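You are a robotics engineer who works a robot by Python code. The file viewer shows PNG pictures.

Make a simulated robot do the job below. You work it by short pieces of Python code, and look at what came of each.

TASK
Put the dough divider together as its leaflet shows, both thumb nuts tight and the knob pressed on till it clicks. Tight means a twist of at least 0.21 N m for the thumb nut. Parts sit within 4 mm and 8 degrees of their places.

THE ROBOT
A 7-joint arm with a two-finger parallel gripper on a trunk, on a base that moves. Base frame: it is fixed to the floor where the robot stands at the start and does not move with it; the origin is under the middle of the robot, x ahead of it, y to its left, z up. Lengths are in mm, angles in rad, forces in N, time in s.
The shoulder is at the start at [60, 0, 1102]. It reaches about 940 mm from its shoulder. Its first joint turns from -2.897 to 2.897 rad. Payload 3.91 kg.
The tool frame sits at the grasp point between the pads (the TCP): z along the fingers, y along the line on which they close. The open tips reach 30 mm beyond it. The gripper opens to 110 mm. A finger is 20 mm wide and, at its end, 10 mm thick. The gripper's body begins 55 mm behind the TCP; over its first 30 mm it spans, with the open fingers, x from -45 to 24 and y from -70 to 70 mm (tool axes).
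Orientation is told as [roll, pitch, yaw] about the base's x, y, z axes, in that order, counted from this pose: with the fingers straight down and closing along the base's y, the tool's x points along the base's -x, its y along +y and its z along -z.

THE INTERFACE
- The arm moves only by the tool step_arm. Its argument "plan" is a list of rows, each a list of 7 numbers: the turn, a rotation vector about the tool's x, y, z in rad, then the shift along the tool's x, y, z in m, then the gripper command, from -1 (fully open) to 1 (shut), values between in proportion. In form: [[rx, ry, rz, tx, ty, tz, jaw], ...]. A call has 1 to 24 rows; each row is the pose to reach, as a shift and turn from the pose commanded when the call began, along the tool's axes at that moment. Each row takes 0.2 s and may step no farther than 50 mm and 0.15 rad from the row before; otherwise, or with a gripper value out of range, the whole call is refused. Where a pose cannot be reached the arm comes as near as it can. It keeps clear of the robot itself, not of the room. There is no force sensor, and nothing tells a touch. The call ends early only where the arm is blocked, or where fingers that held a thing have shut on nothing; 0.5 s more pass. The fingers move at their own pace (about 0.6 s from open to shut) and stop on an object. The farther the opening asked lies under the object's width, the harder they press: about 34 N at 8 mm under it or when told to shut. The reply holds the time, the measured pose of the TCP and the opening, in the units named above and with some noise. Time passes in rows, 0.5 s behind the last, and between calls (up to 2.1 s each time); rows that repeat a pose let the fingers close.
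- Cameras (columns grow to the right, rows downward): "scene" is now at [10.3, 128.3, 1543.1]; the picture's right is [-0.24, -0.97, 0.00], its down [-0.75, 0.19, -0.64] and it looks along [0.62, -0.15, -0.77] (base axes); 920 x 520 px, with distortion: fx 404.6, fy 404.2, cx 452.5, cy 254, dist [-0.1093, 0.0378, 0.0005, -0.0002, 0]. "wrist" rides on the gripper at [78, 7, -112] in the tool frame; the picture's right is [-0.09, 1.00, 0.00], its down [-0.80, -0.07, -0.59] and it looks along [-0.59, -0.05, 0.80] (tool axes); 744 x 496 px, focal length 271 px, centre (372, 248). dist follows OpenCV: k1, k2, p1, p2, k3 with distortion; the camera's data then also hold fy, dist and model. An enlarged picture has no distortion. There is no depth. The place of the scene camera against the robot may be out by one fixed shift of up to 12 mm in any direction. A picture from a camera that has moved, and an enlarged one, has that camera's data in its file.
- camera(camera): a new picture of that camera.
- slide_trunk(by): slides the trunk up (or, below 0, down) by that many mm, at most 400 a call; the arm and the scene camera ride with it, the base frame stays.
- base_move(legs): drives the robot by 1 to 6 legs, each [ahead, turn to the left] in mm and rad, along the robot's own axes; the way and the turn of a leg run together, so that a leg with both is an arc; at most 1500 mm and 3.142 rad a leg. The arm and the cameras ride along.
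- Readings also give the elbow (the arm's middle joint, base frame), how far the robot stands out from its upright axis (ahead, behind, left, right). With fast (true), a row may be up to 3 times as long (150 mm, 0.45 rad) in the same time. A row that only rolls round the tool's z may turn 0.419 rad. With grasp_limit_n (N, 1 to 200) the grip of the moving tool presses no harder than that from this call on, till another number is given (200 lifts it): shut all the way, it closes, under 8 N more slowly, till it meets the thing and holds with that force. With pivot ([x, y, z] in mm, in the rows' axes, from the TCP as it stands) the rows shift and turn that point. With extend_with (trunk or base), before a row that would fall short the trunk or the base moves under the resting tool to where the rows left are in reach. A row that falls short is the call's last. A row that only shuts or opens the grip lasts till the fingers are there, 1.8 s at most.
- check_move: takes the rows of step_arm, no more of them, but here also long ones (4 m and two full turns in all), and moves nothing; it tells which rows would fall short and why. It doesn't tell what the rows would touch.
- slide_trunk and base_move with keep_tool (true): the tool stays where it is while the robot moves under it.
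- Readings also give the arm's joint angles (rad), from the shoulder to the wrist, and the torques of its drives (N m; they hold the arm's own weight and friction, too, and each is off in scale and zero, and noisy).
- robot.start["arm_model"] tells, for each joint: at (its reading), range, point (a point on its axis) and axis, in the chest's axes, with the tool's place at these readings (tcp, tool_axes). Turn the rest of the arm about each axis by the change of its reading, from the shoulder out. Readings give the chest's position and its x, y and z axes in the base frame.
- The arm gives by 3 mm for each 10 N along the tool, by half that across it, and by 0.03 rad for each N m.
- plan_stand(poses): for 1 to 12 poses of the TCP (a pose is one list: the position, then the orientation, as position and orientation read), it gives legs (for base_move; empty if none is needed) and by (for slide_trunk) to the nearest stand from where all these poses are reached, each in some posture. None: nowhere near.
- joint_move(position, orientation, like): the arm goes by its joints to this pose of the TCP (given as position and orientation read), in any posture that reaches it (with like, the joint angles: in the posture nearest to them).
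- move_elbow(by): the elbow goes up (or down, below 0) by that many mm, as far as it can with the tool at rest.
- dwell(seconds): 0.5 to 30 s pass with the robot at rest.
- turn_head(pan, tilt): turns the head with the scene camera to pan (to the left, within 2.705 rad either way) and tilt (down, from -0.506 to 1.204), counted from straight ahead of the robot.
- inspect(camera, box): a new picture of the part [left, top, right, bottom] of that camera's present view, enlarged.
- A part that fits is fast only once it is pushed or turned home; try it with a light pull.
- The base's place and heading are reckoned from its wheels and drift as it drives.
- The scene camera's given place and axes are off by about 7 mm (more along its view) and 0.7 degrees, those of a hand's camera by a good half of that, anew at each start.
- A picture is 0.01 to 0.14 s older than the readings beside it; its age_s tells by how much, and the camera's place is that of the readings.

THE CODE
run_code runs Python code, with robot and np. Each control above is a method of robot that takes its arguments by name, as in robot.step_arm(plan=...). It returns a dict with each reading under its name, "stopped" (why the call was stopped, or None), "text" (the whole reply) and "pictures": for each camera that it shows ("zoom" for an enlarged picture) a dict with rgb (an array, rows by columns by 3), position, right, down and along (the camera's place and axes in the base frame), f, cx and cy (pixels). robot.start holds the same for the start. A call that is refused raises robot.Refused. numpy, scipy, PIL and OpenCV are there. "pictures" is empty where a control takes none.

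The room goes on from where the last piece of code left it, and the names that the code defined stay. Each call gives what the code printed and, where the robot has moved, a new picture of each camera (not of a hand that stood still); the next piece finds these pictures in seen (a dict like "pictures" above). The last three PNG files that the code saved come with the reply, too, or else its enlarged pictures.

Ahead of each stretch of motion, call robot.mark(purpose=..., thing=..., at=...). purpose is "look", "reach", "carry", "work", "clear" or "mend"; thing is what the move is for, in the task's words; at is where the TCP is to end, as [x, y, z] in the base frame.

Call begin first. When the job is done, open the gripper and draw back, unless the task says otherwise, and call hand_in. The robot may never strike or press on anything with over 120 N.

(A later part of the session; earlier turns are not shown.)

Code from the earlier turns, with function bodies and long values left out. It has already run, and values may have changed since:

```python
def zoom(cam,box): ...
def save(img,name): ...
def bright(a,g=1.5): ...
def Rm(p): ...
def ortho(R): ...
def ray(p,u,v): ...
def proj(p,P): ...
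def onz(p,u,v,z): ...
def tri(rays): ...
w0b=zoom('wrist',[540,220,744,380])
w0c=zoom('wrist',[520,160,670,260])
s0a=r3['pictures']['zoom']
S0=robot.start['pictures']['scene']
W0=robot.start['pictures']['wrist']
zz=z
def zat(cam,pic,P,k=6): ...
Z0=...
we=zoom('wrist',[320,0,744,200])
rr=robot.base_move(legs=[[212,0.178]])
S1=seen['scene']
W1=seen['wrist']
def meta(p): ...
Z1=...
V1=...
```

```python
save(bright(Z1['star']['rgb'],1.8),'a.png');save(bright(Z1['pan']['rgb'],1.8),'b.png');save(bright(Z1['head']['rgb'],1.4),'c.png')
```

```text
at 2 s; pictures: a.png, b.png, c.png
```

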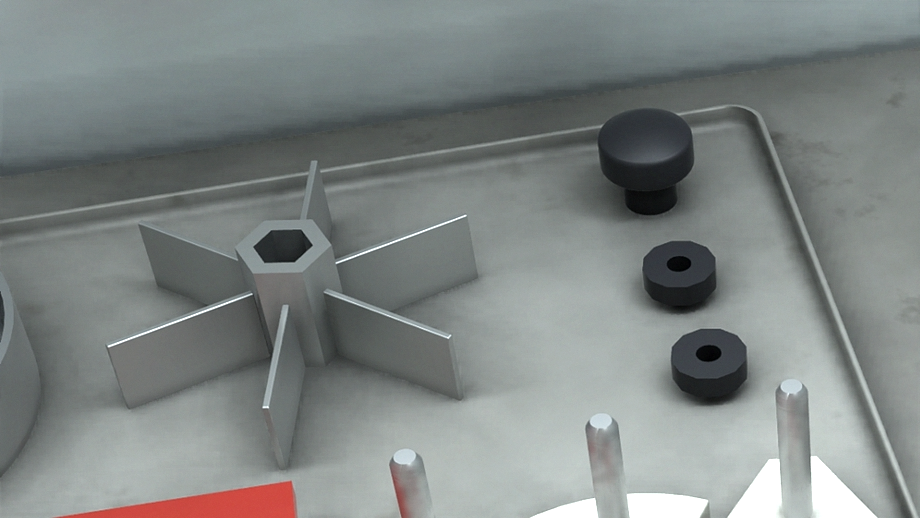

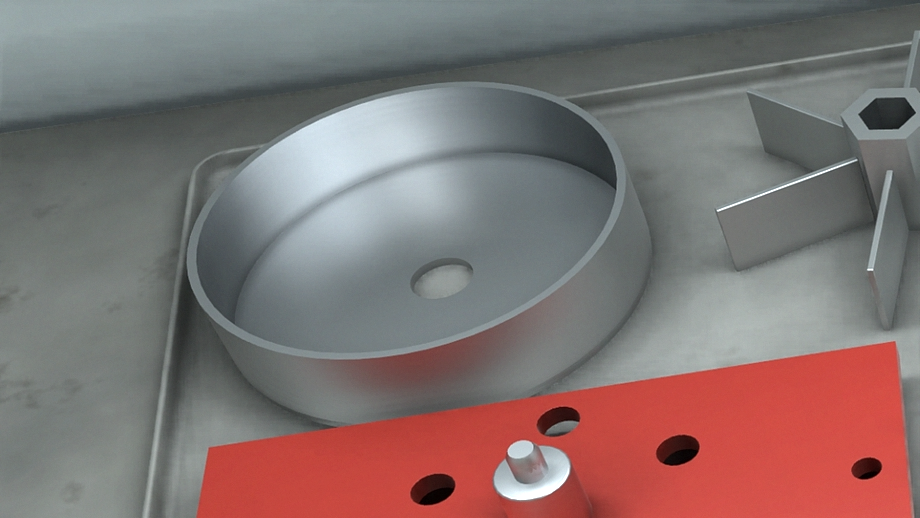

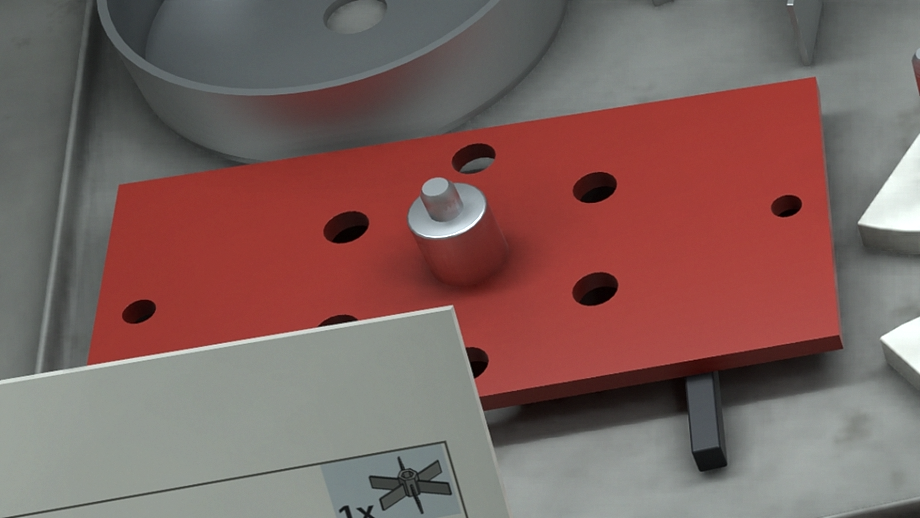

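```python
save(np.hstack([V1['studR']['rgb'],V1['hex']['rgb']]),'a.png');save(np.hstack([V1['pl']['rgb'],V1['head']['rgb']]),'b.png');save(bright(V1['pan']['rgb'],1.8),'c.png')
```

```text
at 2 s; pictures: a.png, b.png, c.png
```

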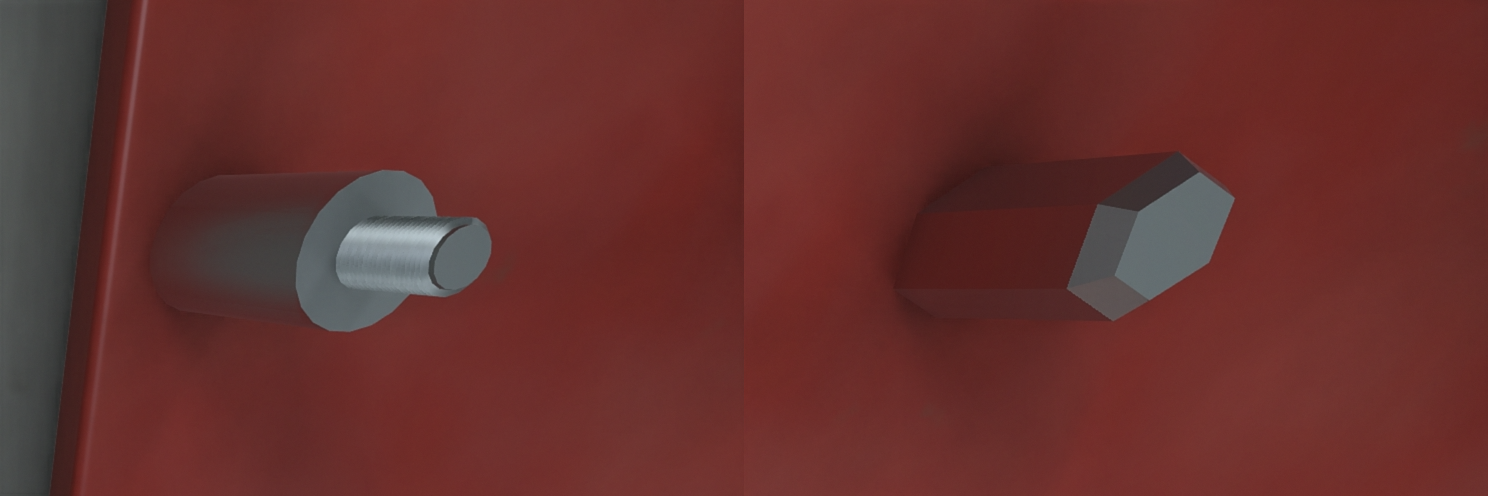

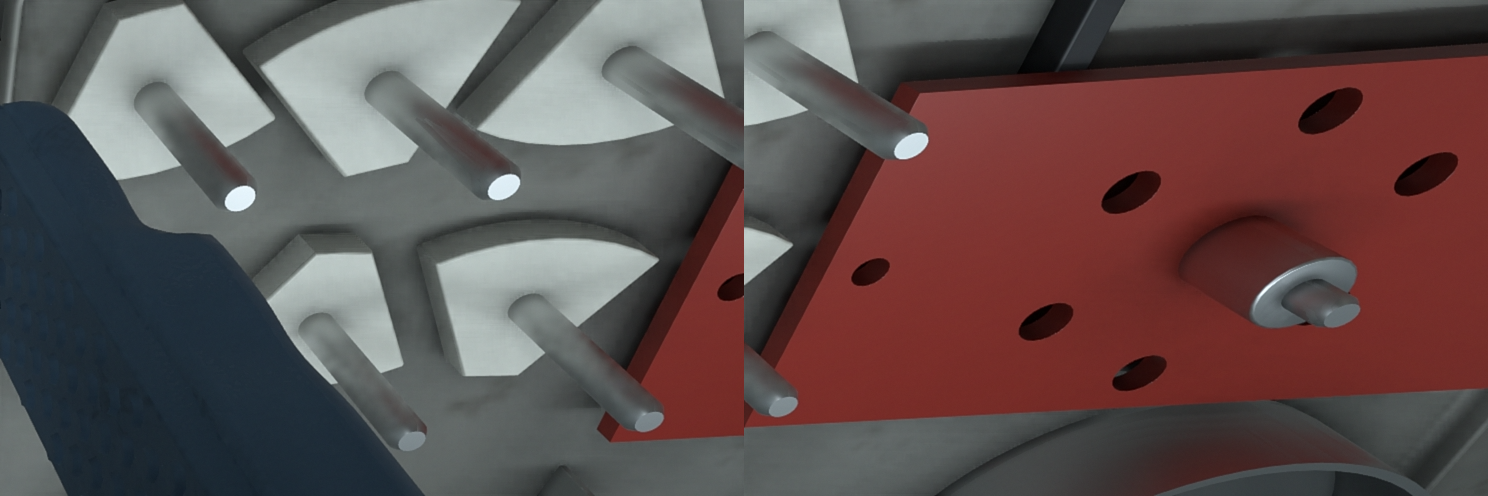

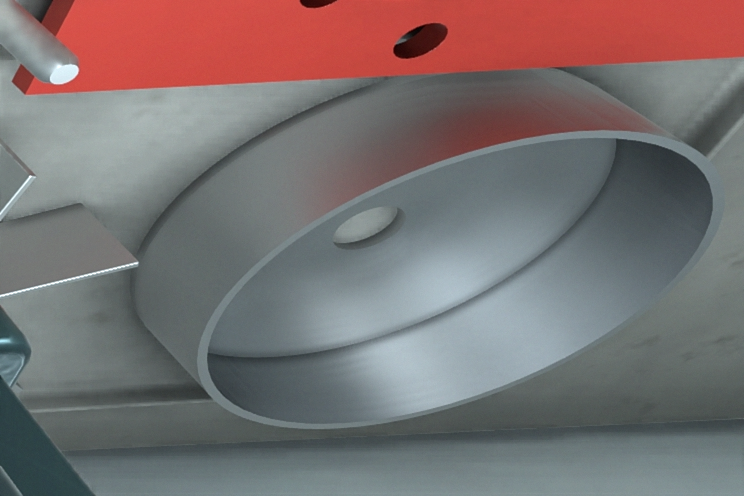

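```python
from scipy.spatial.transform import Rotation as Rot
from scipy.optimize import least_squares
def rv(v): return Rot.from_rotvec(v).as_matrix()
OBS=[];VIEWS={}
def addobs(view,pic,d,sig=1.2):
    if view not in VIEWS: VIEWS[view]=(np.array(pic['position'],float),ortho(Rm(pic)))
    for k,(u,v) in d.items():
        o,dd=ray(pic,u,v);c=ortho(Rm(pic))@dd
        OBS.append((view,k,c[0]/c[2],c[1]/c[2],sig/pic['f']))
addobs('S0',s0a,dict(studR=(617,73),hex=(428,192),shR=(621,111),studL=(192,209),shL=(210,245)),1.5)
addobs('S0',Z0['baseR'],dict(studR=(547,108.5),hex=(230,311.5),shR=(554.5,173)))
addobs('S0',Z0['pl'],dict(pA=(276,292),pB=(462,239),pC=(646,195),pD=(223,152),pE=(401,106),pF=(571,61),hR=(111,317),hcBR=(125,209),hcFR=(176,416)))
addobs('S0',Z0['star'],dict(star=(300,254),nut1=(663,245),nut2=(697,312)))
addobs('S0',Z0['pan'],dict(h1=(659,452),h2=(647,375),panH=(403,271)))
addobs('W0',w0c,dict(studR=(271,388.5),hex=(626,204.5),shR=(209.5,329.5)))
addobs('W0',w0b,dict(pA=(457,224),pB=(314,247),pD=(414,324),star=(376,424),h1=(597,183),h2=(563,239.5),h3=(625,254.5),h6=(703,139),pin=(724,242),hcBR=(405,299),hcFR=(467,157)),1.5)
addobs('S1',Z1['baseR'],dict(studR=(585.5,126),hex=(190,303.5),shR=(579,187)))
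addobs('S1',Z1['baseL'],dict(studL=(301.5,195),shL=(324,251)))
addobs('S1',Z1['pl'],dict(pA=(235,290),pB=(450,248),pC=(663,216),pD=(197,101),pE=(399,64),pF=(594,29)))
addobs('S1',Z1['star'],dict(star=(283,246),nut1=(679,263.5),nut2=(708.5,353)))
addobs('S1',Z1['pan'],dict(panH=(442,278.5)))
addobs('S1',Z1['head'],dict(hR=(786.5,206),hL=(139,311),h1=(595,288.5),h2=(595,187.5),h3=(473.5,158.5),h4=(346,227.5),pin=(435.5,186),hcBR=(815,77),hcFR=(839,335),hcBL=(119,185),boss=(447,210)))
addobs('W1',V1['studR'],dict(studR=(462,256.5),shR=(366.5,251)))
addobs('W1',V1['hex'],dict(hex=(430.5,236)))
addobs('W1',V1['pl'],dict(pC=(240,198),pB=(504,186.5),pE=(412,440.5),pD=(649.5,421)))
addobs('W1',V1['head'],dict(pA=(167,145.5),hR=(126,272),h1=(387,192),h2=(301.5,321.5),h3=(395.5,373),h6=(586.5,110),h5=(682,174),pin=(597,316),hcFR=(176,94),boss=(560,292)))
addobs('W1',V1['pan'],dict(panH=(368.5,228.5),hcBR=(26,94)))
SAMEZ=[['studR','studL'],['shR','shL'],['pA','pB','pC','pD','pE','pF'],['hR','hL','h1','h2','h3','h4','h5','h6','hcBR','hcFR','hcBL'],['nut1','nut2']]
SAMEXY=[['studR','shR'],['studL','shL'],['pin','boss']]
MID=[('hex','studR','studL'),('pin','hR','hL')]
PT={};CAL={}
def campose(view,cal,dv):
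    p,R=VIEWS[view];m=cal[view[0]]
    p=p+R.T@m[:3]+dv[:3];R=rv(m[3:6])@R@rv(dv[3:])
    if view[1:]=='0':
        b=cal['B'];Q=rv([0,0,b[2]]);p=Q@p+[b[0],b[1],0];R=R@Q.T
    return p,R
def bundle(verbose=True,extra=None):
    names=sorted({o[1] for o in OBS});views=sorted({o[0] for o in OBS})
    for n in names:
        if n not in PT:
            rs=[]
            for o in OBS:
                if o[1]==n:
                    p,R=VIEWS[o[0]];d=R.T@[o[2],o[3],1];rs.append((p,d/np.linalg.norm(d)))
            PT[n]=tri(rs)[0] if len({o[0] for o in OBS if o[1]==n})>1 else rs[0][0]+rs[0][1]*(895-rs[0][0][2])/rs[0][1][2]
    ni={n:i for i,n in enumerate(names)}
    by={v:(np.array([ni[o[1]] for o in OBS if o[0]==v]),np.array([o[2:4] for o in OBS if o[0]==v]),np.array([o[4] for o in OBS if o[0]==v])) for v in views}
    sg=np.r_[[8,8,10,.01,.01,.01,.003],[3,3,4,.006,.006,.006,.003],[4,4,.01],np.tile([.4,.4,.4,.001,.001,.001],len(views))]
    def un(x):
        y=x[:len(sg)]*sg
        return dict(S=y[:7],W=y[7:14],B=y[14:17]),dict(zip(views,y[17:].reshape(-1,6))),x[len(sg):].reshape(-1,3)
    def res(x,det=False):
        cal,dv,P=un(x);r=[x[:len(sg)]];D={}
        for v in views:
            p,R=campose(v,cal,dv[v]);i,xy,s=by[v];c=(P[i]-p)@R.T
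            e=(c[:,:2]/c[:,2:]*(1+cal[v[0]][6])-xy)/s[:,None];r.append(e.ravel());D[v]=(i,e)
        for g in SAMEZ:
            i=[ni[n] for n in g if n in ni]
            if len(i)>1:r.append((P[i,2]-P[i,2].mean())/0.05)
        for g in SAMEXY:
            i=[ni[n] for n in g if n in ni]
            if len(i)>1:r.append(((P[i,:2]-P[i,:2].mean(0))/0.05).ravel())
        for a,b,c in MID:
            if all(n in ni for n in (a,b,c)):r.append((P[ni[a],:2]-(P[ni[b],:2]+P[ni[c],:2])/2)/0.05)
        if extra: r.append(extra(cal,dv,{n:P[ni[n]] for n in names}))
        return D if det else np.concatenate(r)
    x0=np.r_[np.zeros(len(sg)),np.concatenate([PT[n] for n in names])]
    s=least_squares(res,x0,method='lm');cal,dv,P=un(s.x)
    sd=np.sqrt(np.diag(np.linalg.pinv(s.jac.T@s.jac)))
    CAL.update(cal);CAL['dv']=dv
    for n in names:PT[n]=P[ni[n]].copy()
    print('cost',round(2*s.cost,1),'dof',len(s.fun)-len(x0))
    print('S',cal['S'],'\n sd',(sd[:len(sg)]*sg)[:7]);print('W',cal['W'],'\n sd',(sd[:len(sg)]*sg)[7:14]);print('B',cal['B'])
    for v,(i,e) in res(s.x,True).items():
        for a,b in zip(i,e):
            if np.abs(b).max()>2.5:print('outlier',v,names[a],b)
    if verbose:
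        for n in (names if verbose is True else verbose):print(n,PT[n].round(1),sd[len(sg):].reshape(-1,3)[ni[n]].round(1))
def fix(pic,kind,view=None):
    # picture with corrected camera data
    p=np.array(pic['position'],float);R=ortho(Rm(pic));m=CAL[kind]
    if view is not None:p,R=campose(view,CAL,CAL['dv'][view])
    else:p=p+R.T@m[:3];R=rv(m[3:6])@R
    q=dict(pic);q.update(position=p,right=R[0],down=R[1],along=R[2],f=pic['f']*(1+m[6]))
    if 'fy' in q:q['fy']=pic['fy']*(1+m[6])
    return q
bundle()
```

```text
cost 36.0 dof 119
S [ 1.3515  7.5563 10.9347 -0.0025  0.0002  0.0062  0.0002] 
 sd [4.1099 3.7058 6.2704 0.0026 0.0039 0.0039 0.0028]
W [-0.0292  1.1411 -1.6638 -0.0004  0.0108  0.0047  0.0011] 
 sd [2.8789 2.8266 3.7951 0.0024 0.0034 0.0041 0.0028]
B [-1.9178 -1.378   0.001 ]
outlier W0 hcBR [-2.7156 -0.0024]
boss [800.5 474.1 905.2] [5.5 7.5 6.5]
h1 [781.9 424.  878.8] [5.2 6.9 6.7]
h2 [834.7 433.  878.7] [5.7 7.1 6.7]
h3 [853.3 483.3 878.8] [6.  7.7 6.7]
h4 [818.8 524.5 878.8] [5.8 8.2 6.7]
h5 [766.3 515.4 878.8] [5.3 8.  6.7]
h6 [747.6 465.1 878.8] [5.  7.4 6.7]
hL [780.6 590.9 878.8] [5.6 8.9 6.7]
hR [820.3 357.4 878.7] [5.4 6.2 6.7]
hcBL [846.8 617.9 878.8] [6.3 9.4 6.7]
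hcBR [891.6 354.3 878.8] [6.1 6.3 6.7]
hcFR [753.8 330.5 878.7] [4.8 5.8 6.7]
hex [565.8 188.1 927.5] [3.5 4.2 6.1]
nut1 [1024.5  200.1  874.5] [8.6 5.  7.6]
nut2 [964.  187.4 874.5] [7.9 4.8 7.6]
pA [746.4 275.6 938.2] [4.6 5.2 6. ]
pB [761.5 204.1 938.2] [4.6 4.5 6. ]
pC [772.2 131.1 938.2] [4.6 3.9 6. ]
pD [839.2 295.4 938.2] [5.4 5.5 6. ]
pE [854.2 223.7 938.2] [5.5 4.8 6. ]
pF [869.1 152.3 938.2] [5.5 4.2 6. ]
panH [960.8 560.1 861.7] [7.3 8.8 7.1]
pin [800.5 474.1 917.7] [5.5 7.5 6.3]
shL [541.5 303.7 941.6] [3.7 5.3 5.9]
shR [590.   72.4 941.6] [3.4 3.3 5.9]
star [1000.7  362.9  910.4] [7.4 6.6 6.6]
studL [541.5 303.7 972.3] [3.7 5.3 5.6]
studR [590.   72.4 972.3] [3.4 3.3 5.6]
at 2 s; pictures: none, as the robot has not moved
```

```python
def fitcirc(obs,c0,r0,fixz=None):
    def res(x):
        z=x[2] if fixz is None else fixz;r=[]
        for pic,pp in obs:
            for u,v in pp:r.append(np.linalg.norm(onz(pic,u,v,z)[:2]-x[:2])-x[3])
        return np.array(r+[(x[2]-c0[2])*1e-3])
    s=least_squares(res,np.r_[c0,r0]);return s.x,np.abs(s.fun).max()
a=fix(Z1['pan'],'S','S1');b=fix(V1['pan'],'W','W1')
print(fitcirc([(a,[(188,265),(470,82),(626,190),(345,359),(260,149),(560,287),(230,333)]),(b,[(197,365),(320,429),(724,200),(600,131),(400,176),(600,341)])],[960,560,905],90))
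print('inner',fitcirc([(a,[(196,265),(470,87),(617,185),(345,353)]),(b,[(207,362),(320,423),(713,200),(600,138)])],[960,560,905],90))
print('hole',fitcirc([(a,[(411,285),(473,271),(445,258.5),(438,299)])],[960,560,862],14,861.7))
a=fix(Z1['baseR'],'S','S1')
hx=np.array([onz(a,u,v,PT['hex'][2]) for u,v in [(183,278.5),(212.5,285),(219,310.5),(196,329),(167,322.5),(161,297)]]);d=hx-hx.mean(0);print(np.hypot(d[:,0],d[:,1]),np.degrees(np.arctan2(d[:,1],d[:,0])))
d=PT['studL']-PT['studR'];print(np.degrees(np.arctan2(d[1],d[0])),np.linalg.norm(d))
b=fix(V1['hex'],'W','W1')
print('hex shoulder',tri([ray(a,229,323),ray(b,354,205)])[0]-PT['hex'],tri([ray(a,199.5,348.5),ray(b,434,152)])[0]-PT['hex'],'foot',tri([ray(a,238,398),ray(b,173,215)])[0]-PT['hex'])
a=fix(Z1['head'],'S','S1');b=fix(Z0['pan'],'S','S0')
LEAF=tri([ray(a,453,306),ray(b,529,309)])[0];print('leaflet corner',LEAF, onz(fix(S1,'S','S1'),333,427,856))
print('lamp',[onz(fix(S1,'S','S1'),150,3,Z) for Z in (1250,1300,1350,1400)])
AM=robot.start['arm_model'];RG=np.array(AM['range'])
LAST=rr
def fk(q,rd=None,trunk=0):
    rd=rd or LAST
    R=np.eye(3);t=np.zeros(3);pts=[]
    for i in range(7):
        ax=np.array(AM['axis'][i]);p=np.array(AM['point'][i]);pts.append(R@p+t)
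        Q=rv(ax/np.linalg.norm(ax)*(q[i]-AM['at'][i]));t=R@(p-Q@p)+t;R=R@Q
    C=ortho(np.array(rd['chest axes'])).T;c=np.array(rd['chest position'])+[0,0,trunk]
    return C@(R@np.array(AM['tcp'])+t)+c,C@R@np.array(AM['tool_axes']).T,np.array(pts)@C.T+c
R0=np.diag([-1.,1,-1])
def o2R(o):return Rot.from_euler('xyz',o).as_matrix()@R0
def R2o(R):return Rot.from_matrix(R@R0).as_euler('xyz')
p,R,P=fk(rr['joint angles']);print(p,R2o(R),P)
for j4 in (0.035,0.2,0.3,0.4,0.5,0.6,2.4,2.56):
    P=fk([0,0,0,j4,0,0,0])[2];print(j4,np.linalg.norm(P[5]-P[1]))
print(fk([0,0,0,0,0,0,0])[2]-np.array(rr['chest position']))
```

```text
(array([961.1584, 560.2148, 898.5715,  88.0921]), np.float64(0.5534140299318153))
inner (array([960.6497, 560.1719, 898.9527,  84.4431]), np.float64(0.3661559671267014))
hole (array([960.6993, 560.0452, 862.    ,  13.0251]), np.float64(0.12087762895065879))
[8.8411 8.8801 8.9125 8.7336 8.8277 8.7901] [  12.792   -48.4595 -108.3747 -168.2477  131.8642   71.8316]
101.82857363083998 236.2478176012859
hex shoulder [ -3.4313 -10.9684  -6.3862] [-11.3813  -2.3017  -6.309 ] foot [ -3.2891 -11.164  -51.3594]
leaflet corner [ 557.6857  350.6293 1126.3126] [405.6919 326.495  856.    ]
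lamp [array([1184.1275,  744.6474, 1250.    ]), array([1008.531 ,  637.8706, 1300.    ]), array([ 832.9345,  531.0938, 1350.    ]), array([ 657.3379,  424.317 , 1400.    ])]
[ 674.4103  -88.9347 1169.9056] [0.0006 0.0003 0.177 ] [[ 270.4787   30.875   941.7697]
 [ 270.5581   30.89   1101.7697]
 [ 285.9463   33.7436 1214.6628]
 [ 357.4245   27.8517 1473.5306]
 [ 468.6761  -11.2176 1465.6913]
 [ 674.5046  -89.1265 1374.9055]
 [ 674.4784  -89.0947 1304.9055]]
0.035 731.1468937937162
0.2 733.8469431375673
0.3 733.0575993004705
0.4 730.4390130971731
0.5 725.9977622790688
0.6 719.7450041205719
2.4 336.1667006320269
2.56 283.21264878524477
[[  58.9787   10.575  -159.9303]
 [  59.0581   10.59      0.0697]
 [  59.0333   10.5689  114.0424]
 [  96.4137   17.2369  379.9647]
 [  59.2211   10.5832  491.9344]
 [  59.2856   10.5695  730.0042]
 [  59.3102   10.558   800.0042]]
at 2 s; pictures: none, as the robot has not moved
```

```python
from scipy.interpolate import PchipInterpolator
D=np.radians
def u(az):return np.array([np.cos(D(az)),np.sin(D(az)),0.])
def RT(yaw,pitch=0,roll=0):return o2R(D([roll,pitch,yaw]))
def jaw(w):return float(np.clip(1-2*w/110,-1,1))
# commanded state: x,y,z,yaw,pitch,roll (deg),opening
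CMD=np.array([674.9,-89.2,1170.4,10.2,0,0,110.])
def rel(a,b):
    Ra,Rb=RT(*a[3:6]),RT(*b[3:6])
    return [*Rot.from_matrix(Ra.T@Rb).as_rotvec(),*(Ra.T@(b[:3]-a[:3])/1000),jaw(b[6])]
def dist2(a,b):
    return np.linalg.norm(a[:3]-b[:3]),Rot.from_matrix(RT(*a[3:6]).T@RT(*b[3:6])).magnitude()
def path(wps,v=40,w=0.135,start=None,ease=True):
    # v: mm per row (one number or one per leg)
    W=np.array([CMD if start is None else start]+[np.array(x,float) for x in wps]);vs=np.broadcast_to(v,(len(wps),))
    T=np.r_[0,np.cumsum([max(dist2(a,b)[0]/vv,dist2(a,b)[1]/w,abs(a[6]-b[6])/40,0.3) for a,b,vv in zip(W[:-1],W[1:],vs)])]
    f=PchipInterpolator(T,W,axis=0);s=np.linspace(0,T[-1],241);X=f(s)
    leg=np.clip(np.searchsorted(T,(s[1:]+s[:-1])/2)-1,0,len(vs)-1)
    c=np.r_[0,np.cumsum([max(dist2(a,b)[0]/vs[l],dist2(a,b)[1]/w,abs(a[6]-b[6])/40,1e-6) for a,b,l in zip(X[:-1],X[1:],leg)])]
    n=int(np.ceil(c[-1]+(0.9 if ease and c[-1]>2 else 0)-1e-6));st=np.ones(max(n,1))
    if ease and c[-1]>2:st[0]=st[-1]=0.55
    return f(np.interp(np.cumsum(st)/st.sum()*c[-1],c,s))
LOG=[]
def show(r):
    Rr=o2R(r['orientation']);e=Rot.from_matrix(Rr@RT(*CMD[3:6]).T).as_rotvec()
    print('t',r['time_s'],'stop',r['stopped'],'pos',r['position'],'err',(np.array(r['position'])-CMD[:3]).round(1),'rot err',e.round(4),'w',r['width'])
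    print('   q',r['joint angles'],'tau',r['joint torques'],'elbow',r['elbow'],'chest z',r['chest position'][2])
def run(X,quiet=False,**kw):
    global CMD,LAST
    X=[np.array(x,float) for x in X]
    nc=int(np.ceil(len(X)/24));m=int(np.ceil(len(X)/nc))
    for i in range(0,len(X),m):
        r=robot.step_arm(plan=[[float(a) for a in rel(CMD,x)] for x in X[i:i+m]],**kw)
        CMD=X[i:i+m][-1].copy();LAST=r;LOG.append((CMD.copy(),{k:v for k,v in r.items() if k!='pictures'}))
        if not quiet or r['stopped']:show(r)
        if r['stopped'] or np.linalg.norm(np.array(r['position'])-CMD[:3])>15:
            print(r['text']);raise RuntimeError('stopped')
    return r
def go(wps,v=40,w=0.135,**kw):return run(path(wps,v,w),**kw)
def chk(wps):
    print(robot.check_move(plan=[[float(a) for a in rel(CMD,np.array(x,float))] for x in wps])['text'])
def ik(q,x,trunk=0,it=40):
    q=np.array(q,float);Rt=RT(*x[3:6])
    def err(q):
        p,R,P=fk(q,trunk=trunk);d=P[5]-P[1];nrm=np.cross([0,0,1],d);nrm/=np.linalg.norm(nrm)
        return np.r_[(p-x[:3])/300,Rot.from_matrix(R@Rt.T).as_rotvec()]
    for _ in range(it):
        e=err(q)
        if np.linalg.norm(e)<1e-4:break
        J=np.array([(err(q+np.eye(7)[i]*1e-5)-e)/1e-5 for i in range(7)]).T
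        q=q-J.T@np.linalg.solve(J@J.T+1e-4*np.eye(6),e)
    return q
def sim(X,trunk=0,every=2,q=None):
    q=LAST['joint angles'] if q is None else q
    for i,x in enumerate(X):
        q=ik(q,x,trunk);P=fk(q,trunk=trunk)[2]
        if i%every==0 or i==len(X)-1:print(x.round(0),q.round(2),'el',P[3].round(0),'wr',P[5].round(0))
    return q
def panpose(C,z,yaw,w,pitch=40):
    # fingers point to azimuth yaw+180, the gripped rim point lies at azimuth yaw-90 from the centre
    p=np.r_[C[:2],z]+86.3*u(yaw-90)+9*u(yaw);return np.r_[p,yaw,pitch,0,w]
PAN=np.array([960.9,560.1]);HEX=PT['hex'].copy()
hov=panpose(PAN,985,-110,30);gr=panpose(PAN,899,-110,30)
X=path([[800,300,1110,-60,24,0,60],hov,gr],start=CMD+[0,0,55,0,0,0,0])
q=sim(X,55)
pl=[panpose(PAN,1000,-110,0),panpose([860,380],1050,-70,0),panpose([700,210],1050,-10,0),panpose(HEX,1040,45,0),panpose(HEX,917,45,0)]
q=sim(path(pl,start=gr),55,q=q)
chk([[800,300,1110,-60,24,0,60],hov,gr]+pl)
```

```text
[ 682.  -69. 1221.    7.    1.    0.  107.] [-0.04  0.16 -0.51  1.83  0.07  1.19 -0.43] el [ 365.   33. 1527.] wr [ 687.  -69. 1426.]
[ 707.    4. 1203.   -7.    6.    0.   97.] [-0.15  0.25 -0.47  1.77  0.12  1.25 -0.06] el [ 398.   56. 1516.] wr [ 728.    2. 1407.]
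[ 731.   78. 1183.  -20.   11.    0.   87.] [-0.23  0.37 -0.44  1.67  0.22  1.31  0.25] el [ 434.   84. 1498.] wr [ 766.   65. 1385.]
[ 754.  150. 1161.  -33.   15.    0.   78.] [-0.29  0.5  -0.42  1.56  0.36  1.35  0.53] el [ 466.  113. 1474.] wr [ 799.  121. 1359.]
[ 777.  223. 1137.  -46.   19.    0.   69.] [-0.34  0.61 -0.4   1.45  0.52  1.36  0.79] el [ 494.  140. 1447.] wr [ 824.  174. 1330.]
[ 799.  295. 1112.  -59.   24.    0.   61.] [-0.38  0.72 -0.38  1.34  0.67  1.31  1.04] el [ 514.  166. 1418.] wr [ 841.  224. 1299.]
[ 819.  369. 1089.  -72.   28.    0.   52.] [-0.42  0.83 -0.36  1.24  0.81  1.22  1.28] el [ 528.  192. 1388.] wr [ 849.  277. 1270.]
[ 840.  443. 1069.  -85.   32.    0.   44.] [-0.48  0.93 -0.35  1.12  0.93  1.08  1.52] el [ 535.  220. 1357.] wr [ 848.  334. 1243.]
[ 859.  516. 1045.  -98.   36.    0.   37.] [-0.55  1.05 -0.35  0.98  1.02  0.92  1.77] el [ 538.  251. 1316.] wr [ 842.  396. 1210.]
[ 876.  578. 1000. -109.   40.    0.   30.] [-0.61  1.22 -0.39  0.79  1.07  0.76  2.  ] el [ 541.  281. 1255.] wr [ 832.  454. 1157.]
[ 877.  581.  921. -110.   40.    0.   30.] [-0.59  1.35 -0.34  0.73  1.11  0.67  1.95] el [ 552.  284. 1204.] wr [ 832.  457. 1078.]
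[ 877.  581.  899. -110.   40.    0.   30.] [-0.58  1.4  -0.33  0.7   1.12  0.66  1.94] el [ 555.  284. 1188.] wr [ 832.  457. 1056.]
[ 877.  581.  920. -110.   40.    0.   23.] [-0.59  1.35 -0.34  0.73  1.11  0.67  1.95] el [ 552.  284. 1204.] wr [ 832.  457. 1077.]
[ 877.  581.  998. -110.   40.    0.    0.] [-0.61  1.23 -0.39  0.77  1.07  0.75  2.02] el [ 541.  283. 1251.] wr [ 832.  457. 1155.]
[ 853.  520. 1030. -101.   40.    0.    0.] [-0.54  1.02 -0.29  1.09  1.1   0.81  1.68] el [ 536.  248. 1324.] wr [ 828.  391. 1187.]
[ 825.  449. 1042.  -89.   40.    0.    0.] [-0.43  0.89 -0.23  1.3   1.09  0.92  1.37] el [ 537.  207. 1367.] wr [ 826.  317. 1199.]
[ 796.  377. 1049.  -77.   40.    0.    0.] [-0.33  0.81 -0.22  1.44  1.02  1.07  1.11] el [ 537.  171. 1392.] wr [ 826.  249. 1206.]
[ 768.  305. 1050.  -62.   40.    0.    0.] [-0.24  0.77 -0.22  1.51  0.89  1.24  0.87] el [ 541.  142. 1403.] wr [ 829.  188. 1207.]
[ 745.  232. 1050.  -48.   40.    0.    0.] [-0.16  0.76 -0.23  1.55  0.73  1.39  0.63] el [ 545.  118. 1408.] wr [ 834.  135. 1207.]
[ 723.  169. 1050.  -33.   40.    0.    0.] [-0.1   0.75 -0.24  1.57  0.55  1.48  0.39] el [ 547.  101. 1411.] wr [ 834.   98. 1207.]
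[ 704.  130. 1050.  -18.   40.    0.    0.] [-0.09  0.73 -0.24  1.6   0.38  1.52  0.19] el [ 545.   97. 1414.] wr [ 829.   89. 1207.]
[ 685.  124. 1050.   -3.   40.    0.    0.] [-0.13  0.71 -0.21  1.63  0.23  1.51  0.04] el [ 537.  107. 1420.] wr [ 817.  118. 1207.]
[ 668.  126. 1049.   12.   40.    0.    0.] [-0.18  0.69 -0.18  1.69  0.09  1.48 -0.08] el [ 525.  120. 1427.] wr [ 797.  154. 1206.]
[ 652.  129. 1047.   27.   40.    0.    0.] [-0.24  0.65 -0.15  1.76 -0.04  1.43 -0.19] el [ 510.  132. 1436.] wr [ 769.  189. 1204.]
[ 636.  133. 1043.   42.   40.    0.    0.] [-0.3   0.61 -0.12  1.84 -0.18  1.35 -0.28] el [ 494.  142. 1446.] wr [ 734.  221. 1200.]
[633. 133. 977.  45.  40.   0.   0.] [-0.31  0.74 -0.11  1.86 -0.2   1.2  -0.27] el [ 522.  160. 1413.] wr [ 726.  227. 1134.]
[633. 133. 917.  45.  40.   0.   0.] [-0.31  0.87 -0.1   1.84 -0.19  1.1  -0.25] el [ 550.  174. 1374.] wr [ 726.  227. 1074.]
every row is in reach
at 2 s; pictures: scene, wrist
```

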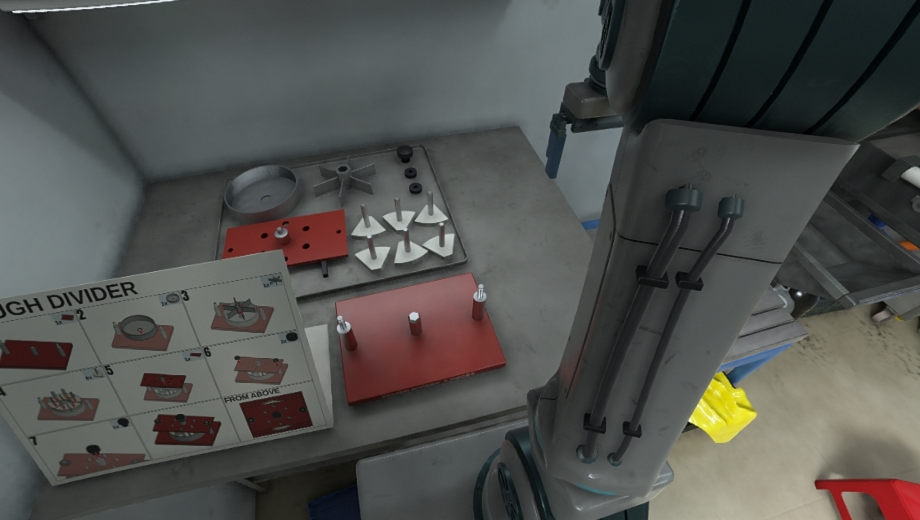

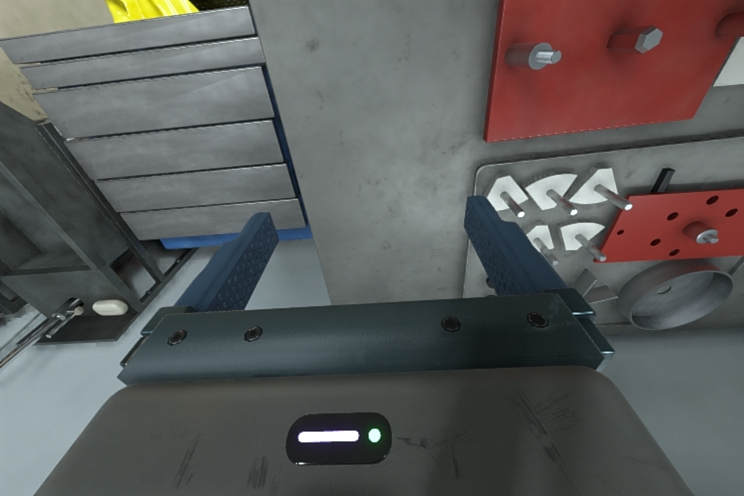

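```python
def ik3(q,x,q3,trunk=0):
    Rt=RT(*x[3:6])
    def err(q):
        p,R,P=fk(q,trunk=trunk);return np.r_[(p-x[:3])/300,Rot.from_matrix(R@Rt.T).as_rotvec(),q[2]-q3]
    return least_squares(err,q).x
hov=panpose(PAN,1000,-110,110)
for q3 in (0,0.3,0.6,0.9):
    qh=ik3([-0.61,1.22,-0.39,0.79,1.07,0.76,2.],hov,q3,55);qg=ik3(qh,gr,q3,55)
    print(q3,qh.round(2),fk(qh,trunk=55)[2][3].round(0),qg.round(2),fk(qg,trunk=55)[2][3:5].round(0).tolist(),np.linalg.norm(fk(qg,trunk=55)[2][3:5]-LEAF,axis=1))
qh=ik3([-0.61,1.22,-0.39,0.79,1.07,0.76,2.],hov,0.6,55)
for s in np.linspace(0,1,9):
    p,R,P=fk(np.array(LAST['joint angles'])*(1-s)+qh*s,trunk=55);print(p.round(0),P[3].round(0))
```

```text
0 [-0.47  1.2   0.    0.77  0.61  0.65  2.17] [ 563.  253. 1259.] [-0.47  1.38 -0.    0.7   0.71  0.57  2.06] [[573.0, 261.0, 1192.0], [666.0, 331.0, 1171.0]] [112.5002 118.6166]
0.3 [-0.37  1.21  0.3   0.77  0.22  0.6   2.34] [ 581.  231. 1255.] [-0.37  1.39  0.3   0.7   0.27  0.52  2.24] [[589.0, 240.0, 1188.0], [680.0, 311.0, 1168.0]] [130.8248 135.3007]
0.6 [-0.27  1.26  0.6   0.77 -0.21  0.6   2.54] [ 597.  210. 1243.] [-0.28  1.44  0.6   0.7  -0.2   0.51  2.46] [[602.0, 220.0, 1177.0], [693.0, 292.0, 1157.0]] [147.3396 150.5715]
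0.9 [-0.19  1.33  0.9   0.77 -0.63  0.65  2.72] [ 611.  191. 1223.] [-0.21  1.5   0.9   0.7  -0.66  0.56  2.66] [[612.0, 202.0, 1158.0], [702.0, 275.0, 1139.0]] [161.3995 163.7003]
[ 674.  -89. 1225.] [ 357.   28. 1529.]
[ 752.  -30. 1208.] [ 409.   47. 1512.]
[ 817.   49. 1181.] [ 455.   68. 1489.]
[ 864.  143. 1147.] [ 496.   92. 1459.]
[ 892.  243. 1111.] [ 530.  117. 1423.]
[ 901.  344. 1076.] [ 558.  142. 1383.]
[ 897.  437. 1046.] [ 578.  166. 1339.]
[ 887.  517. 1022.] [ 591.  189. 1292.]
[ 877.  581. 1000.] [ 597.  210. 1243.]
at 2 s; pictures: none, as the robot has not moved
```

```python
hov=panpose(PAN,995,-110,110)
qh=ik3([-0.27,1.26,0.6,0.77,-0.21,0.6,2.54],hov,0.55);qg=ik3(qh,gr,0.55)
print(qh,qg,np.linalg.norm(fk(qg)[2][3:5]-LEAF,axis=1))
robot.mark(purpose='reach',thing='pan',at=[float(a) for a in gr[:3]])
r=robot.joint_move(position=[float(a) for a in hov[:3]],orientation=[float(a) for a in R2o(RT(*hov[3:6]))],like=[float(a) for a in qh])
CMD=hov.copy();LAST=r;print(r['text']);show(r)
```

```text
[-0.286   1.1858  0.55    0.7551 -0.138   0.6742  2.5369] [-0.2853  1.3229  0.55    0.7582 -0.1363  0.5484  2.4746] [145.0549 146.2716]
time_s: 5.9
position: [876.7, 581.3, 995.5]
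orientation: [0.003, 0.693, -1.919]
width: 110.0
joint angles: [-0.302, 1.175, 0.499, 0.759, -0.075, 0.672, 2.512]
joint torques: [0.52, -28.88, 3.02, -7.23, 0.35, -0.67, -0.08]
elbow: [584.8, 214.4, 1215.3]
trunk travel left (down, up): [-547.0, 63.0]
robot x, y, heading: [212.7, 19.4, 0.18]
stands out: [823.0, 250.0, 490.0, 258.0]
chest position: [211.2, 20.3, 1101.4]
chest axes: [[0.9842, 0.1769, -0.0001], [-0.1769, 0.9842, -0.0001], [0.0001, 0.0001, 1.0]]
head pan, tilt: [-0.244, 0.88]
t 5.9 stop None pos [876.7, 581.3, 995.5] err [-0.   0.1  0.5] rot err [-0.0056 -0.0004 -0.0011] w 110.0
   q [-0.302, 1.175, 0.499, 0.759, -0.075, 0.672, 2.512] tau [0.52, -28.88, 3.02, -7.23, 0.35, -0.67, -0.08] elbow [584.8, 214.4, 1215.3] chest z 1101.4
at 6 s; pictures: scene, wrist
```

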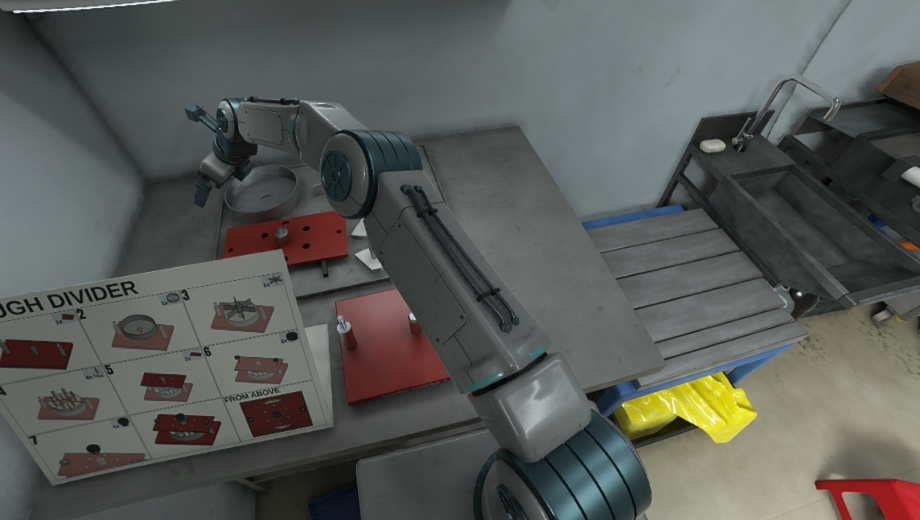

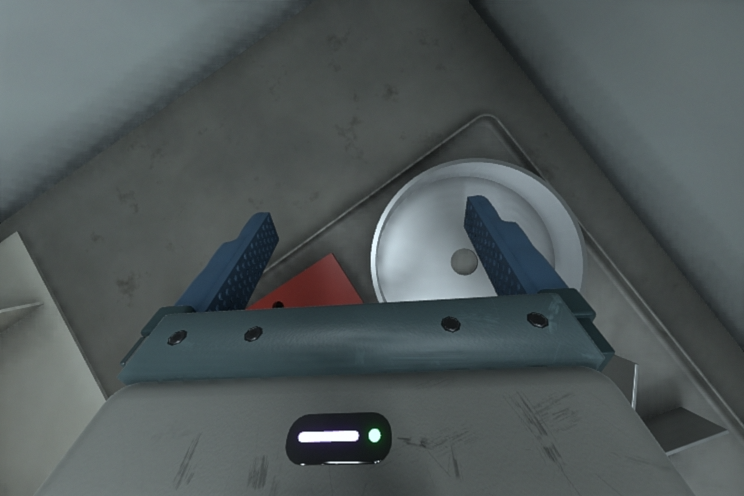

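```python
S2=seen['scene'];W2=seen['wrist']
V2=dict(hole=zoom('wrist',[402,220,526,303]),corner=zoom('wrist',[265,235,389,318]),rim=zoom('wrist',[355,150,595,310]),fl=zoom('wrist',[170,200,320,320]),fr=zoom('wrist',[440,185,590,305]))
Z2=dict(hand=zoom('scene',[150,95,330,215]))
save(np.vstack([np.hstack([V2['hole']['rgb'],bright(V2['corner']['rgb'])]),np.hstack([bright(V2['fl']['rgb'],2),bright(V2['fr']['rgb'],2)])]),'a.png');save(V2['rim']['rgb'],'b.png');save(bright(Z2['hand']['rgb']),'c.png')
print(proj(fix(V2['hole'],'W'),PT['panH']),proj(fix(V2['corner'],'W'),PT['hcBL']))
```

```text
[[420.8277  95.0889]] [[449.6138 -47.2637]]
at 6 s; pictures: a.png, b.png, c.png
```

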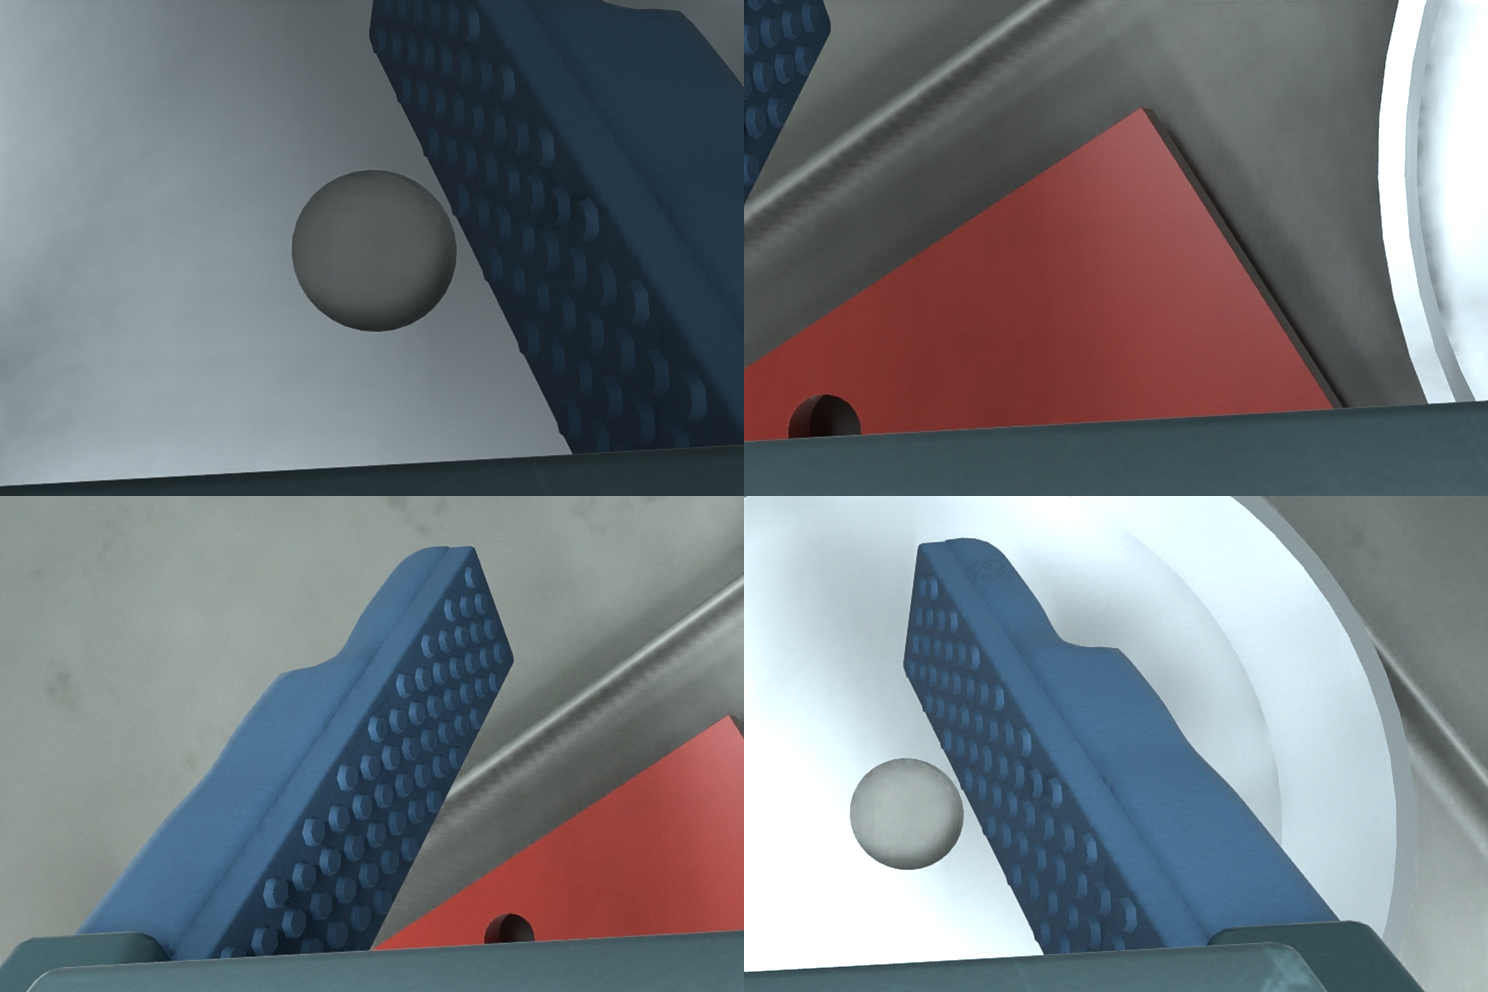

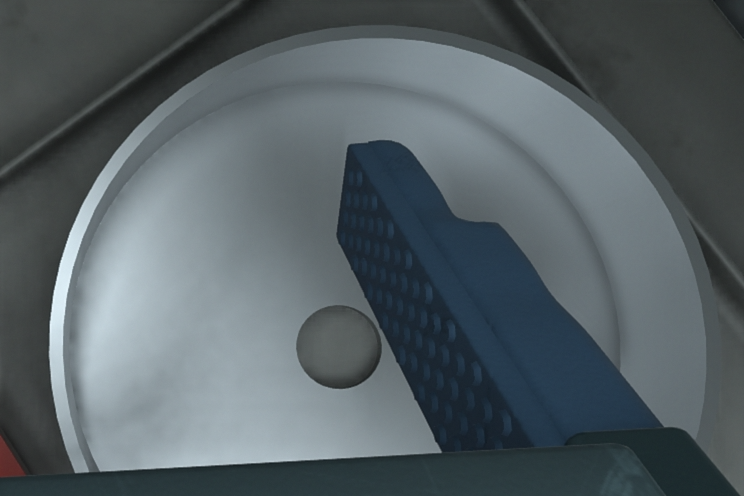

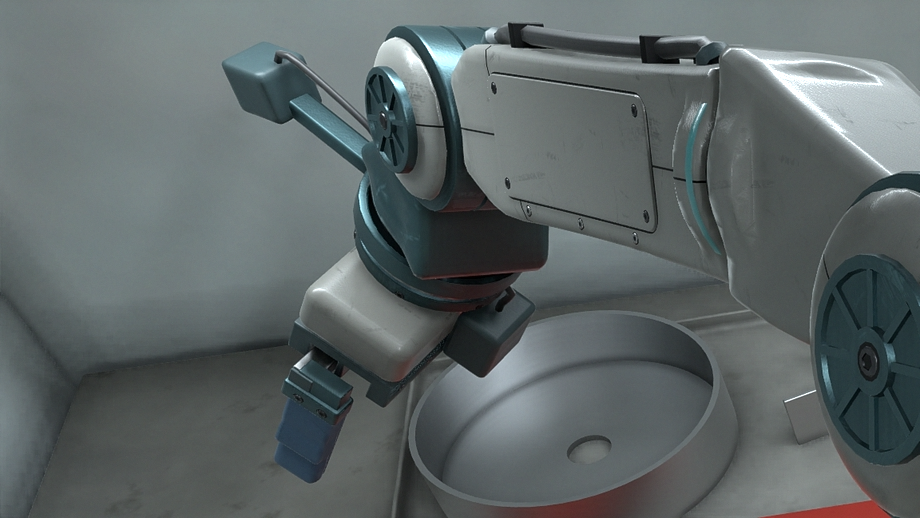

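```python
print(meta(W2));print(meta(V2['hole']));print(meta(S2))
def toolcam(pic,r):
    R=o2R(r['orientation']);return R.T@(pic['position']-np.array(r['position'])),ortho(Rm(pic))@R
for pic,r_ in ((W0,robot.start),(W1,rr),(W2,LAST)):print(*toolcam(pic,r_))
R=o2R(LAST['orientation']);p=np.array(LAST['position'])
print(proj(V2['fl'],[p+R@[10,-55,30],p+R@[-10,-55,30]]),proj(V2['fr'],[p+R@[10,55,30],p+R@[-10,55,30]]))
print(proj(V2['hole'],PT['panH']))
print(proj(fix(Z2['hand'],'S'),[p+R@[10,-65,30],p+R@[-10,-65,30],p+R@[-10,-55,30],PT['panH']]))
```

```text
{'position': array([ 876.7,  568.4, 1130.7]), 'right': array([ 0.9133, -0.4034, -0.0555]), 'down': array([-0.4063, -0.912 , -0.057 ]), 'along': array([-0.0276,  0.0746, -0.9969]), 'f': 271.2, 'cx': 372.0, 'cy': 248.0, 'age_s': 0.046}
{'position': array([ 876.7,  568.4, 1130.7]), 'right': array([ 0.9133, -0.4034, -0.0555]), 'down': array([-0.4063, -0.912 , -0.057 ]), 'along': array([-0.0276,  0.0746, -0.9969]), 'f': 1620.8, 'cx': -177.8, 'cy': 167.3, 'age_s': 0.046}
{'position': array([ 199.6,  148.4, 1542.7]), 'right': array([-0.0673, -0.9977,  0.0001]), 'down': array([-0.7689,  0.0518, -0.6373]), 'along': array([ 0.6358, -0.0429, -0.7706]), 'f': 404.6, 'cx': 452.5, 'cy': 254.0, 'fy': 404.2, 'dist': array([-0.1093,  0.0378,  0.0005, -0.0002,  0.    ]), 'model': 'radial', 'age_s': 0.03}
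[  81.1946    6.2069 -111.7875] [[-0.0863  0.9963 -0.0027]
 [-0.8009 -0.0709 -0.5946]
 [-0.5925 -0.0492  0.804 ]]
[  77.8094    7.1352 -111.5152] [[-0.0903  0.9959  0.0006]
 [-0.8005 -0.0723 -0.595 ]
 [-0.5925 -0.0542  0.8037]]
[  77.0435    4.7369 -111.7467] [[-0.0874  0.9962  0.0025]
 [-0.8026 -0.0689 -0.5926]
 [-0.5901 -0.0538  0.8055]]
[[516.2662  12.1993]
 [554.5028 131.8522]] [[198.7064  10.6043]
 [180.4634 139.2169]]
[[403.4807  98.4697]]
[[300.6324 463.2885]
 [338.9675 488.0124]
 [352.108  474.8848]
 [589.2401 448.3473]]
at 6 s; pictures: none, as the robot has not moved
```

```python
MP=np.array([78,7,-112.]);MR=ortho(np.mean([toolcam(a,b)[1] for a,b in ((W0,robot.start),(W1,rr),(W2,LAST))],0))
TCPV={}
def setview(view,r):
    p=np.array(r['position'],float);R=o2R(r['orientation']);TCPV[view]=(p,R);VIEWS[view]=(p+R@MP,MR@R.T)
R2_=LAST
setview('W0',robot.start);setview('W1',rr);setview('W2',LAST)
addobs('W2',V2['hole'],dict(panH=(374,250.5)));addobs('W2',V2['corner'],dict(hcBL=(399,107),hL=(81,431)),1.5)
addobs('S2',Z2['hand'],dict(panH=(589,449.5)))
def nrm(pic,u,v):return np.array([(u-pic['cx'])/pic['f'],(v-pic['cy'])/pic['f']])
FW=[([10,-55,30],nrm(V2['fl'],472,50)),([-10,-55,30],nrm(V2['fl'],514,164)),([10,55,30],nrm(V2['fr'],175,47)),([-10,55,30],nrm(V2['fr'],160,169))]
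FS=[('S2','W2',[0,-65,30],nrm(Z2['hand'],295,473),1.5)]
FSIG=1.0
def extra(cal,dv,P):
    m=cal['W'];p=MP+MR.T@m[:3];R=rv(m[3:6])@MR;r=[]
    for X,xy in FW:
        c=R@(X-p);r+=list((c[:2]/c[2]*(1+m[6])-xy)*c[2]/FSIG)
    for sv,wv,X,xy,s in FS:
        p,R=campose(sv,cal,dv[sv]);c=R@(TCPV[wv][0]+TCPV[wv][1]@X-p);r+=list((c[:2]/c[2]*(1+cal['S'][6])-xy)*c[2]/s)
    return np.array(r)
KEY=['hex','panH','star','pin','hcBL','nut1','pB']
bundle(KEY);print(extra(CAL,CAL['dv'],PT))
bundle(KEY,extra);print(extra(CAL,CAL['dv'],PT));print(CAL['dv'])
```

```text
cost 49.0 dof 127
S [ 4.6143  4.2918 16.2771 -0.0007 -0.0029  0.0064  0.0018] 
 sd [3.1929 2.6816 4.1245 0.0025 0.003  0.0031 0.0028]
W [ 0.052  -1.5665 -3.4165 -0.0011  0.009   0.0041  0.0005] 
 sd [1.9362 1.7636 3.4993 0.0023 0.0025 0.0033 0.0027]
B [ 1.3809 -0.3546  0.002 ]
outlier W0 hcBR [-2.7342  0.1343]
hex [562.3 181.3 936.7] [1.5 1.7 3.7]
panH [945.2 542.2 874. ] [1.5 1.5 3.8]
star [984.7 350.8 920.9] [2.2 1.4 3.9]
pin [790.3 459.6 927.8] [1.4 1.4 3.7]
hcBL [835.5 599.2 889.8] [1.7 1.7 3.7]
nut1 [1007.1  191.9  886.6] [4.8 1.2 5. ]
pB [752.9 196.6 947.6] [1.3 1.2 3.7]
[ 6.9929 -2.5734  6.7691 -2.5946  0.8711 -1.8236  0.7555 -1.6643  0.8339  1.2356]
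cost 59.5 dof 137
S [-0.0136  6.7105 23.4422 -0.0003 -0.0045  0.0033  0.0025] 
 sd [2.2699 2.0389 2.5329 0.0025 0.0026 0.0016 0.0028]
W [ 3.7048 -4.4981  3.6845 -0.0011  0.0107  0.0008  0.001 ] 
 sd [0.6158 0.6188 1.2424 0.0021 0.0016 0.0018 0.0027]
B [0.9126 0.8937 0.0021]
outlier W0 hcBR [-2.739  0.122]
hex [565.1 184.8 930.1] [0.6 0.8 1.3]
panH [948.7 544.  867.4] [0.7 0.7 1.4]
star [987.4 352.6 914.2] [1.9 0.9 1.8]
pin [793.8 462.  921.1] [0.6 0.6 1.3]
hcBL [839.5 601.3 883.2] [0.7 0.7 1.3]
nut1 [1009.2  194.   879.8] [4.7 0.8 3.6]
pB [755.3 199.4 940.9] [0.6 0.6 1.3]
[ 0.7666 -0.4117  0.8761  0.2785 -0.1747 -0.4641 -0.3126  0.4755 -0.7239 -0.1992]
{'S0': array([0.2043, 0.1003, 0.0105, 0.0002, 0.0006, 0.0003]), 'S1': array([-0.1441, -0.1546, -0.0498,  0.    , -0.0005, -0.0002]), 'S2': array([-0.0283,  0.019 , -0.0003, -0.0001, -0.0002, -0.0001]), 'W0': array([-0.1952, -0.0914,  0.1883, -0.0008,  0.0002, -0.0008]), 'W1': array([ 0.1905,  0.0933, -0.156 ,  0.0011,  0.0001,  0.0011]), 'W2': array([-0.0394,  0.1121,  0.0614, -0.0002, -0.    , -0.0001])}
at 6 s; pictures: none, as the robot has not moved
```

```python
a=fix(Z1['pan'],'S','S1');b=fix(V1['pan'],'W','W1');c=fix(V2['rim'],'W','W2')
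print(fitcirc([(a,[(188,265),(470,82),(626,190),(345,359),(260,149),(560,287),(230,333)]),(b,[(197,365),(320,429),(724,200),(600,131),(400,176),(600,341)]),(c,[(49,345),(375,25),(719,340)])],[960,560,905],90))
print('inner',fitcirc([(a,[(196,265),(470,87),(617,185),(345,353)]),(b,[(207,362),(320,423),(713,200),(600,138)]),(c,[(63,345),(375,38),(706,340)])],[960,560,905],90))
print('hole',fitcirc([(fix(V2['hole'],'W','W2'),[(292,250),(456,250),(374,170),(374,331)])],[960,560,862],14,PT['panH'][2]))
print(np.linalg.norm(PT['studL']-PT['studR']),PT['hcBL'],PT['hcBR'])
a=fix(Z1['head'],'S','S1');b=fix(Z0['pan'],'S','S0')
LEAF=tri([ray(a,453,306),ray(b,529,309)])[0];print(LEAF)
PAN=PT['panH'][:2].copy();gr=panpose(PAN,906,-110,26);print(gr)
R=RT(*gr[3:6]);e=PT['hcBL']-PT['hcBR'];e/=np.linalg.norm(e);n=np.cross(e,[0,0,1])
for X in ([-10,-23,30],[-10,-23,10],[-10,-30,0],[-45,-70,-55],[-45,70,-55],[-45,0,-85]):
    P=gr[:3]+R@X;print(X,P.round(1),round((P-PT['hcBL'])@n,1))
print('pin in tool',R.T@(PT['pin']-gr[:3]))
# rough places of the gripper's outer parts in the scene picture
p,Rr=TCPV['W2'];a=fix(Z2['hand'],'S','S2')
for X in ([-45,0,-60],[-45,0,-100],[-70,0,-60],[-70,0,-100],[-70,-20,-80],[-70,20,-80],[78,7,-112],[0,0,-205],[0,-100,-205]):print(X,proj(a,p+Rr@X).round(0))
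```

```text
(array([948.905 , 544.0113, 903.2985,  85.3739]), np.float64(0.6432265127785541))
inner (array([948.784 , 544.0832, 903.4255,  81.8861]), np.float64(0.4880184301632937))
hole (array([948.7005, 544.0752, 862.    ,  12.6464]), np.float64(0.0005122603331848552))
230.72719828008624 [839.5125 601.2879 883.1864] [881.7589 344.8822 883.1934]
[ 558.7075  344.2238 1123.8441]
[ 864.5734  565.1003  906.     -110.       40.        0.       26.    ]
[-10, -23, 30] [846.9 583.9 876.6] 4.5
[-10, -23, 10] [842.5 571.8 891.9] -1.8
[-10, -30, 0] [833.8 568.2 899.6] -11.1
[-45, -70, -55] [774.9 523.4 919.2] -76.4
[-45, 70, -55] [906.5 475.5 919.2] 45.6
[-45, 0, -85] [834.1 481.4 942.2] -24.8
pin in tool [-83.0572 -31.2413 -89.4039]
[-45, 0, -60] [[502. 360.]]
[-45, 0, -100] [[523. 319.]]
[-70, 0, -60] [[549. 393.]]
[-70, 0, -100] [[571. 353.]]
[-70, -20, -80] [[536. 399.]]
[-70, 20, -80] [[583. 348.]]
[78, 7, -112] [[282. 112.]]
[0, 0, -205] [[488. 119.]]
[0, -100, -205] [[327. 260.]]
at 6 s; pictures: none, as the robot has not moved
```

```python
def panpose(C,z,yaw,w,pitch=40):
    p=np.r_[C[:2],z]+82.6*u(yaw-90)+7*u(yaw);return np.r_[p,yaw,pitch,0,w]
PAN=np.array([948.8,544.05])
r=go([panpose(PAN,945,-110,22),panpose(PAN,903,-110,22)],v=[20,18])
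```

```text
t 7.7 stop None pos [868.2, 567.7, 910.7] err [-0.6  2.   7.7] rot err [ 0.0019 -0.0121 -0.0012] w 22.0
   q [-0.262, 1.239, 0.499, 0.902, -0.051, 0.478, 2.431] tau [1.95, -18.52, 0.59, -2.27, -0.03, 0.57, 0.15] elbow [595.8, 207.6, 1194.9] chest z 1102.5
at 8 s; pictures: scene, wrist
```

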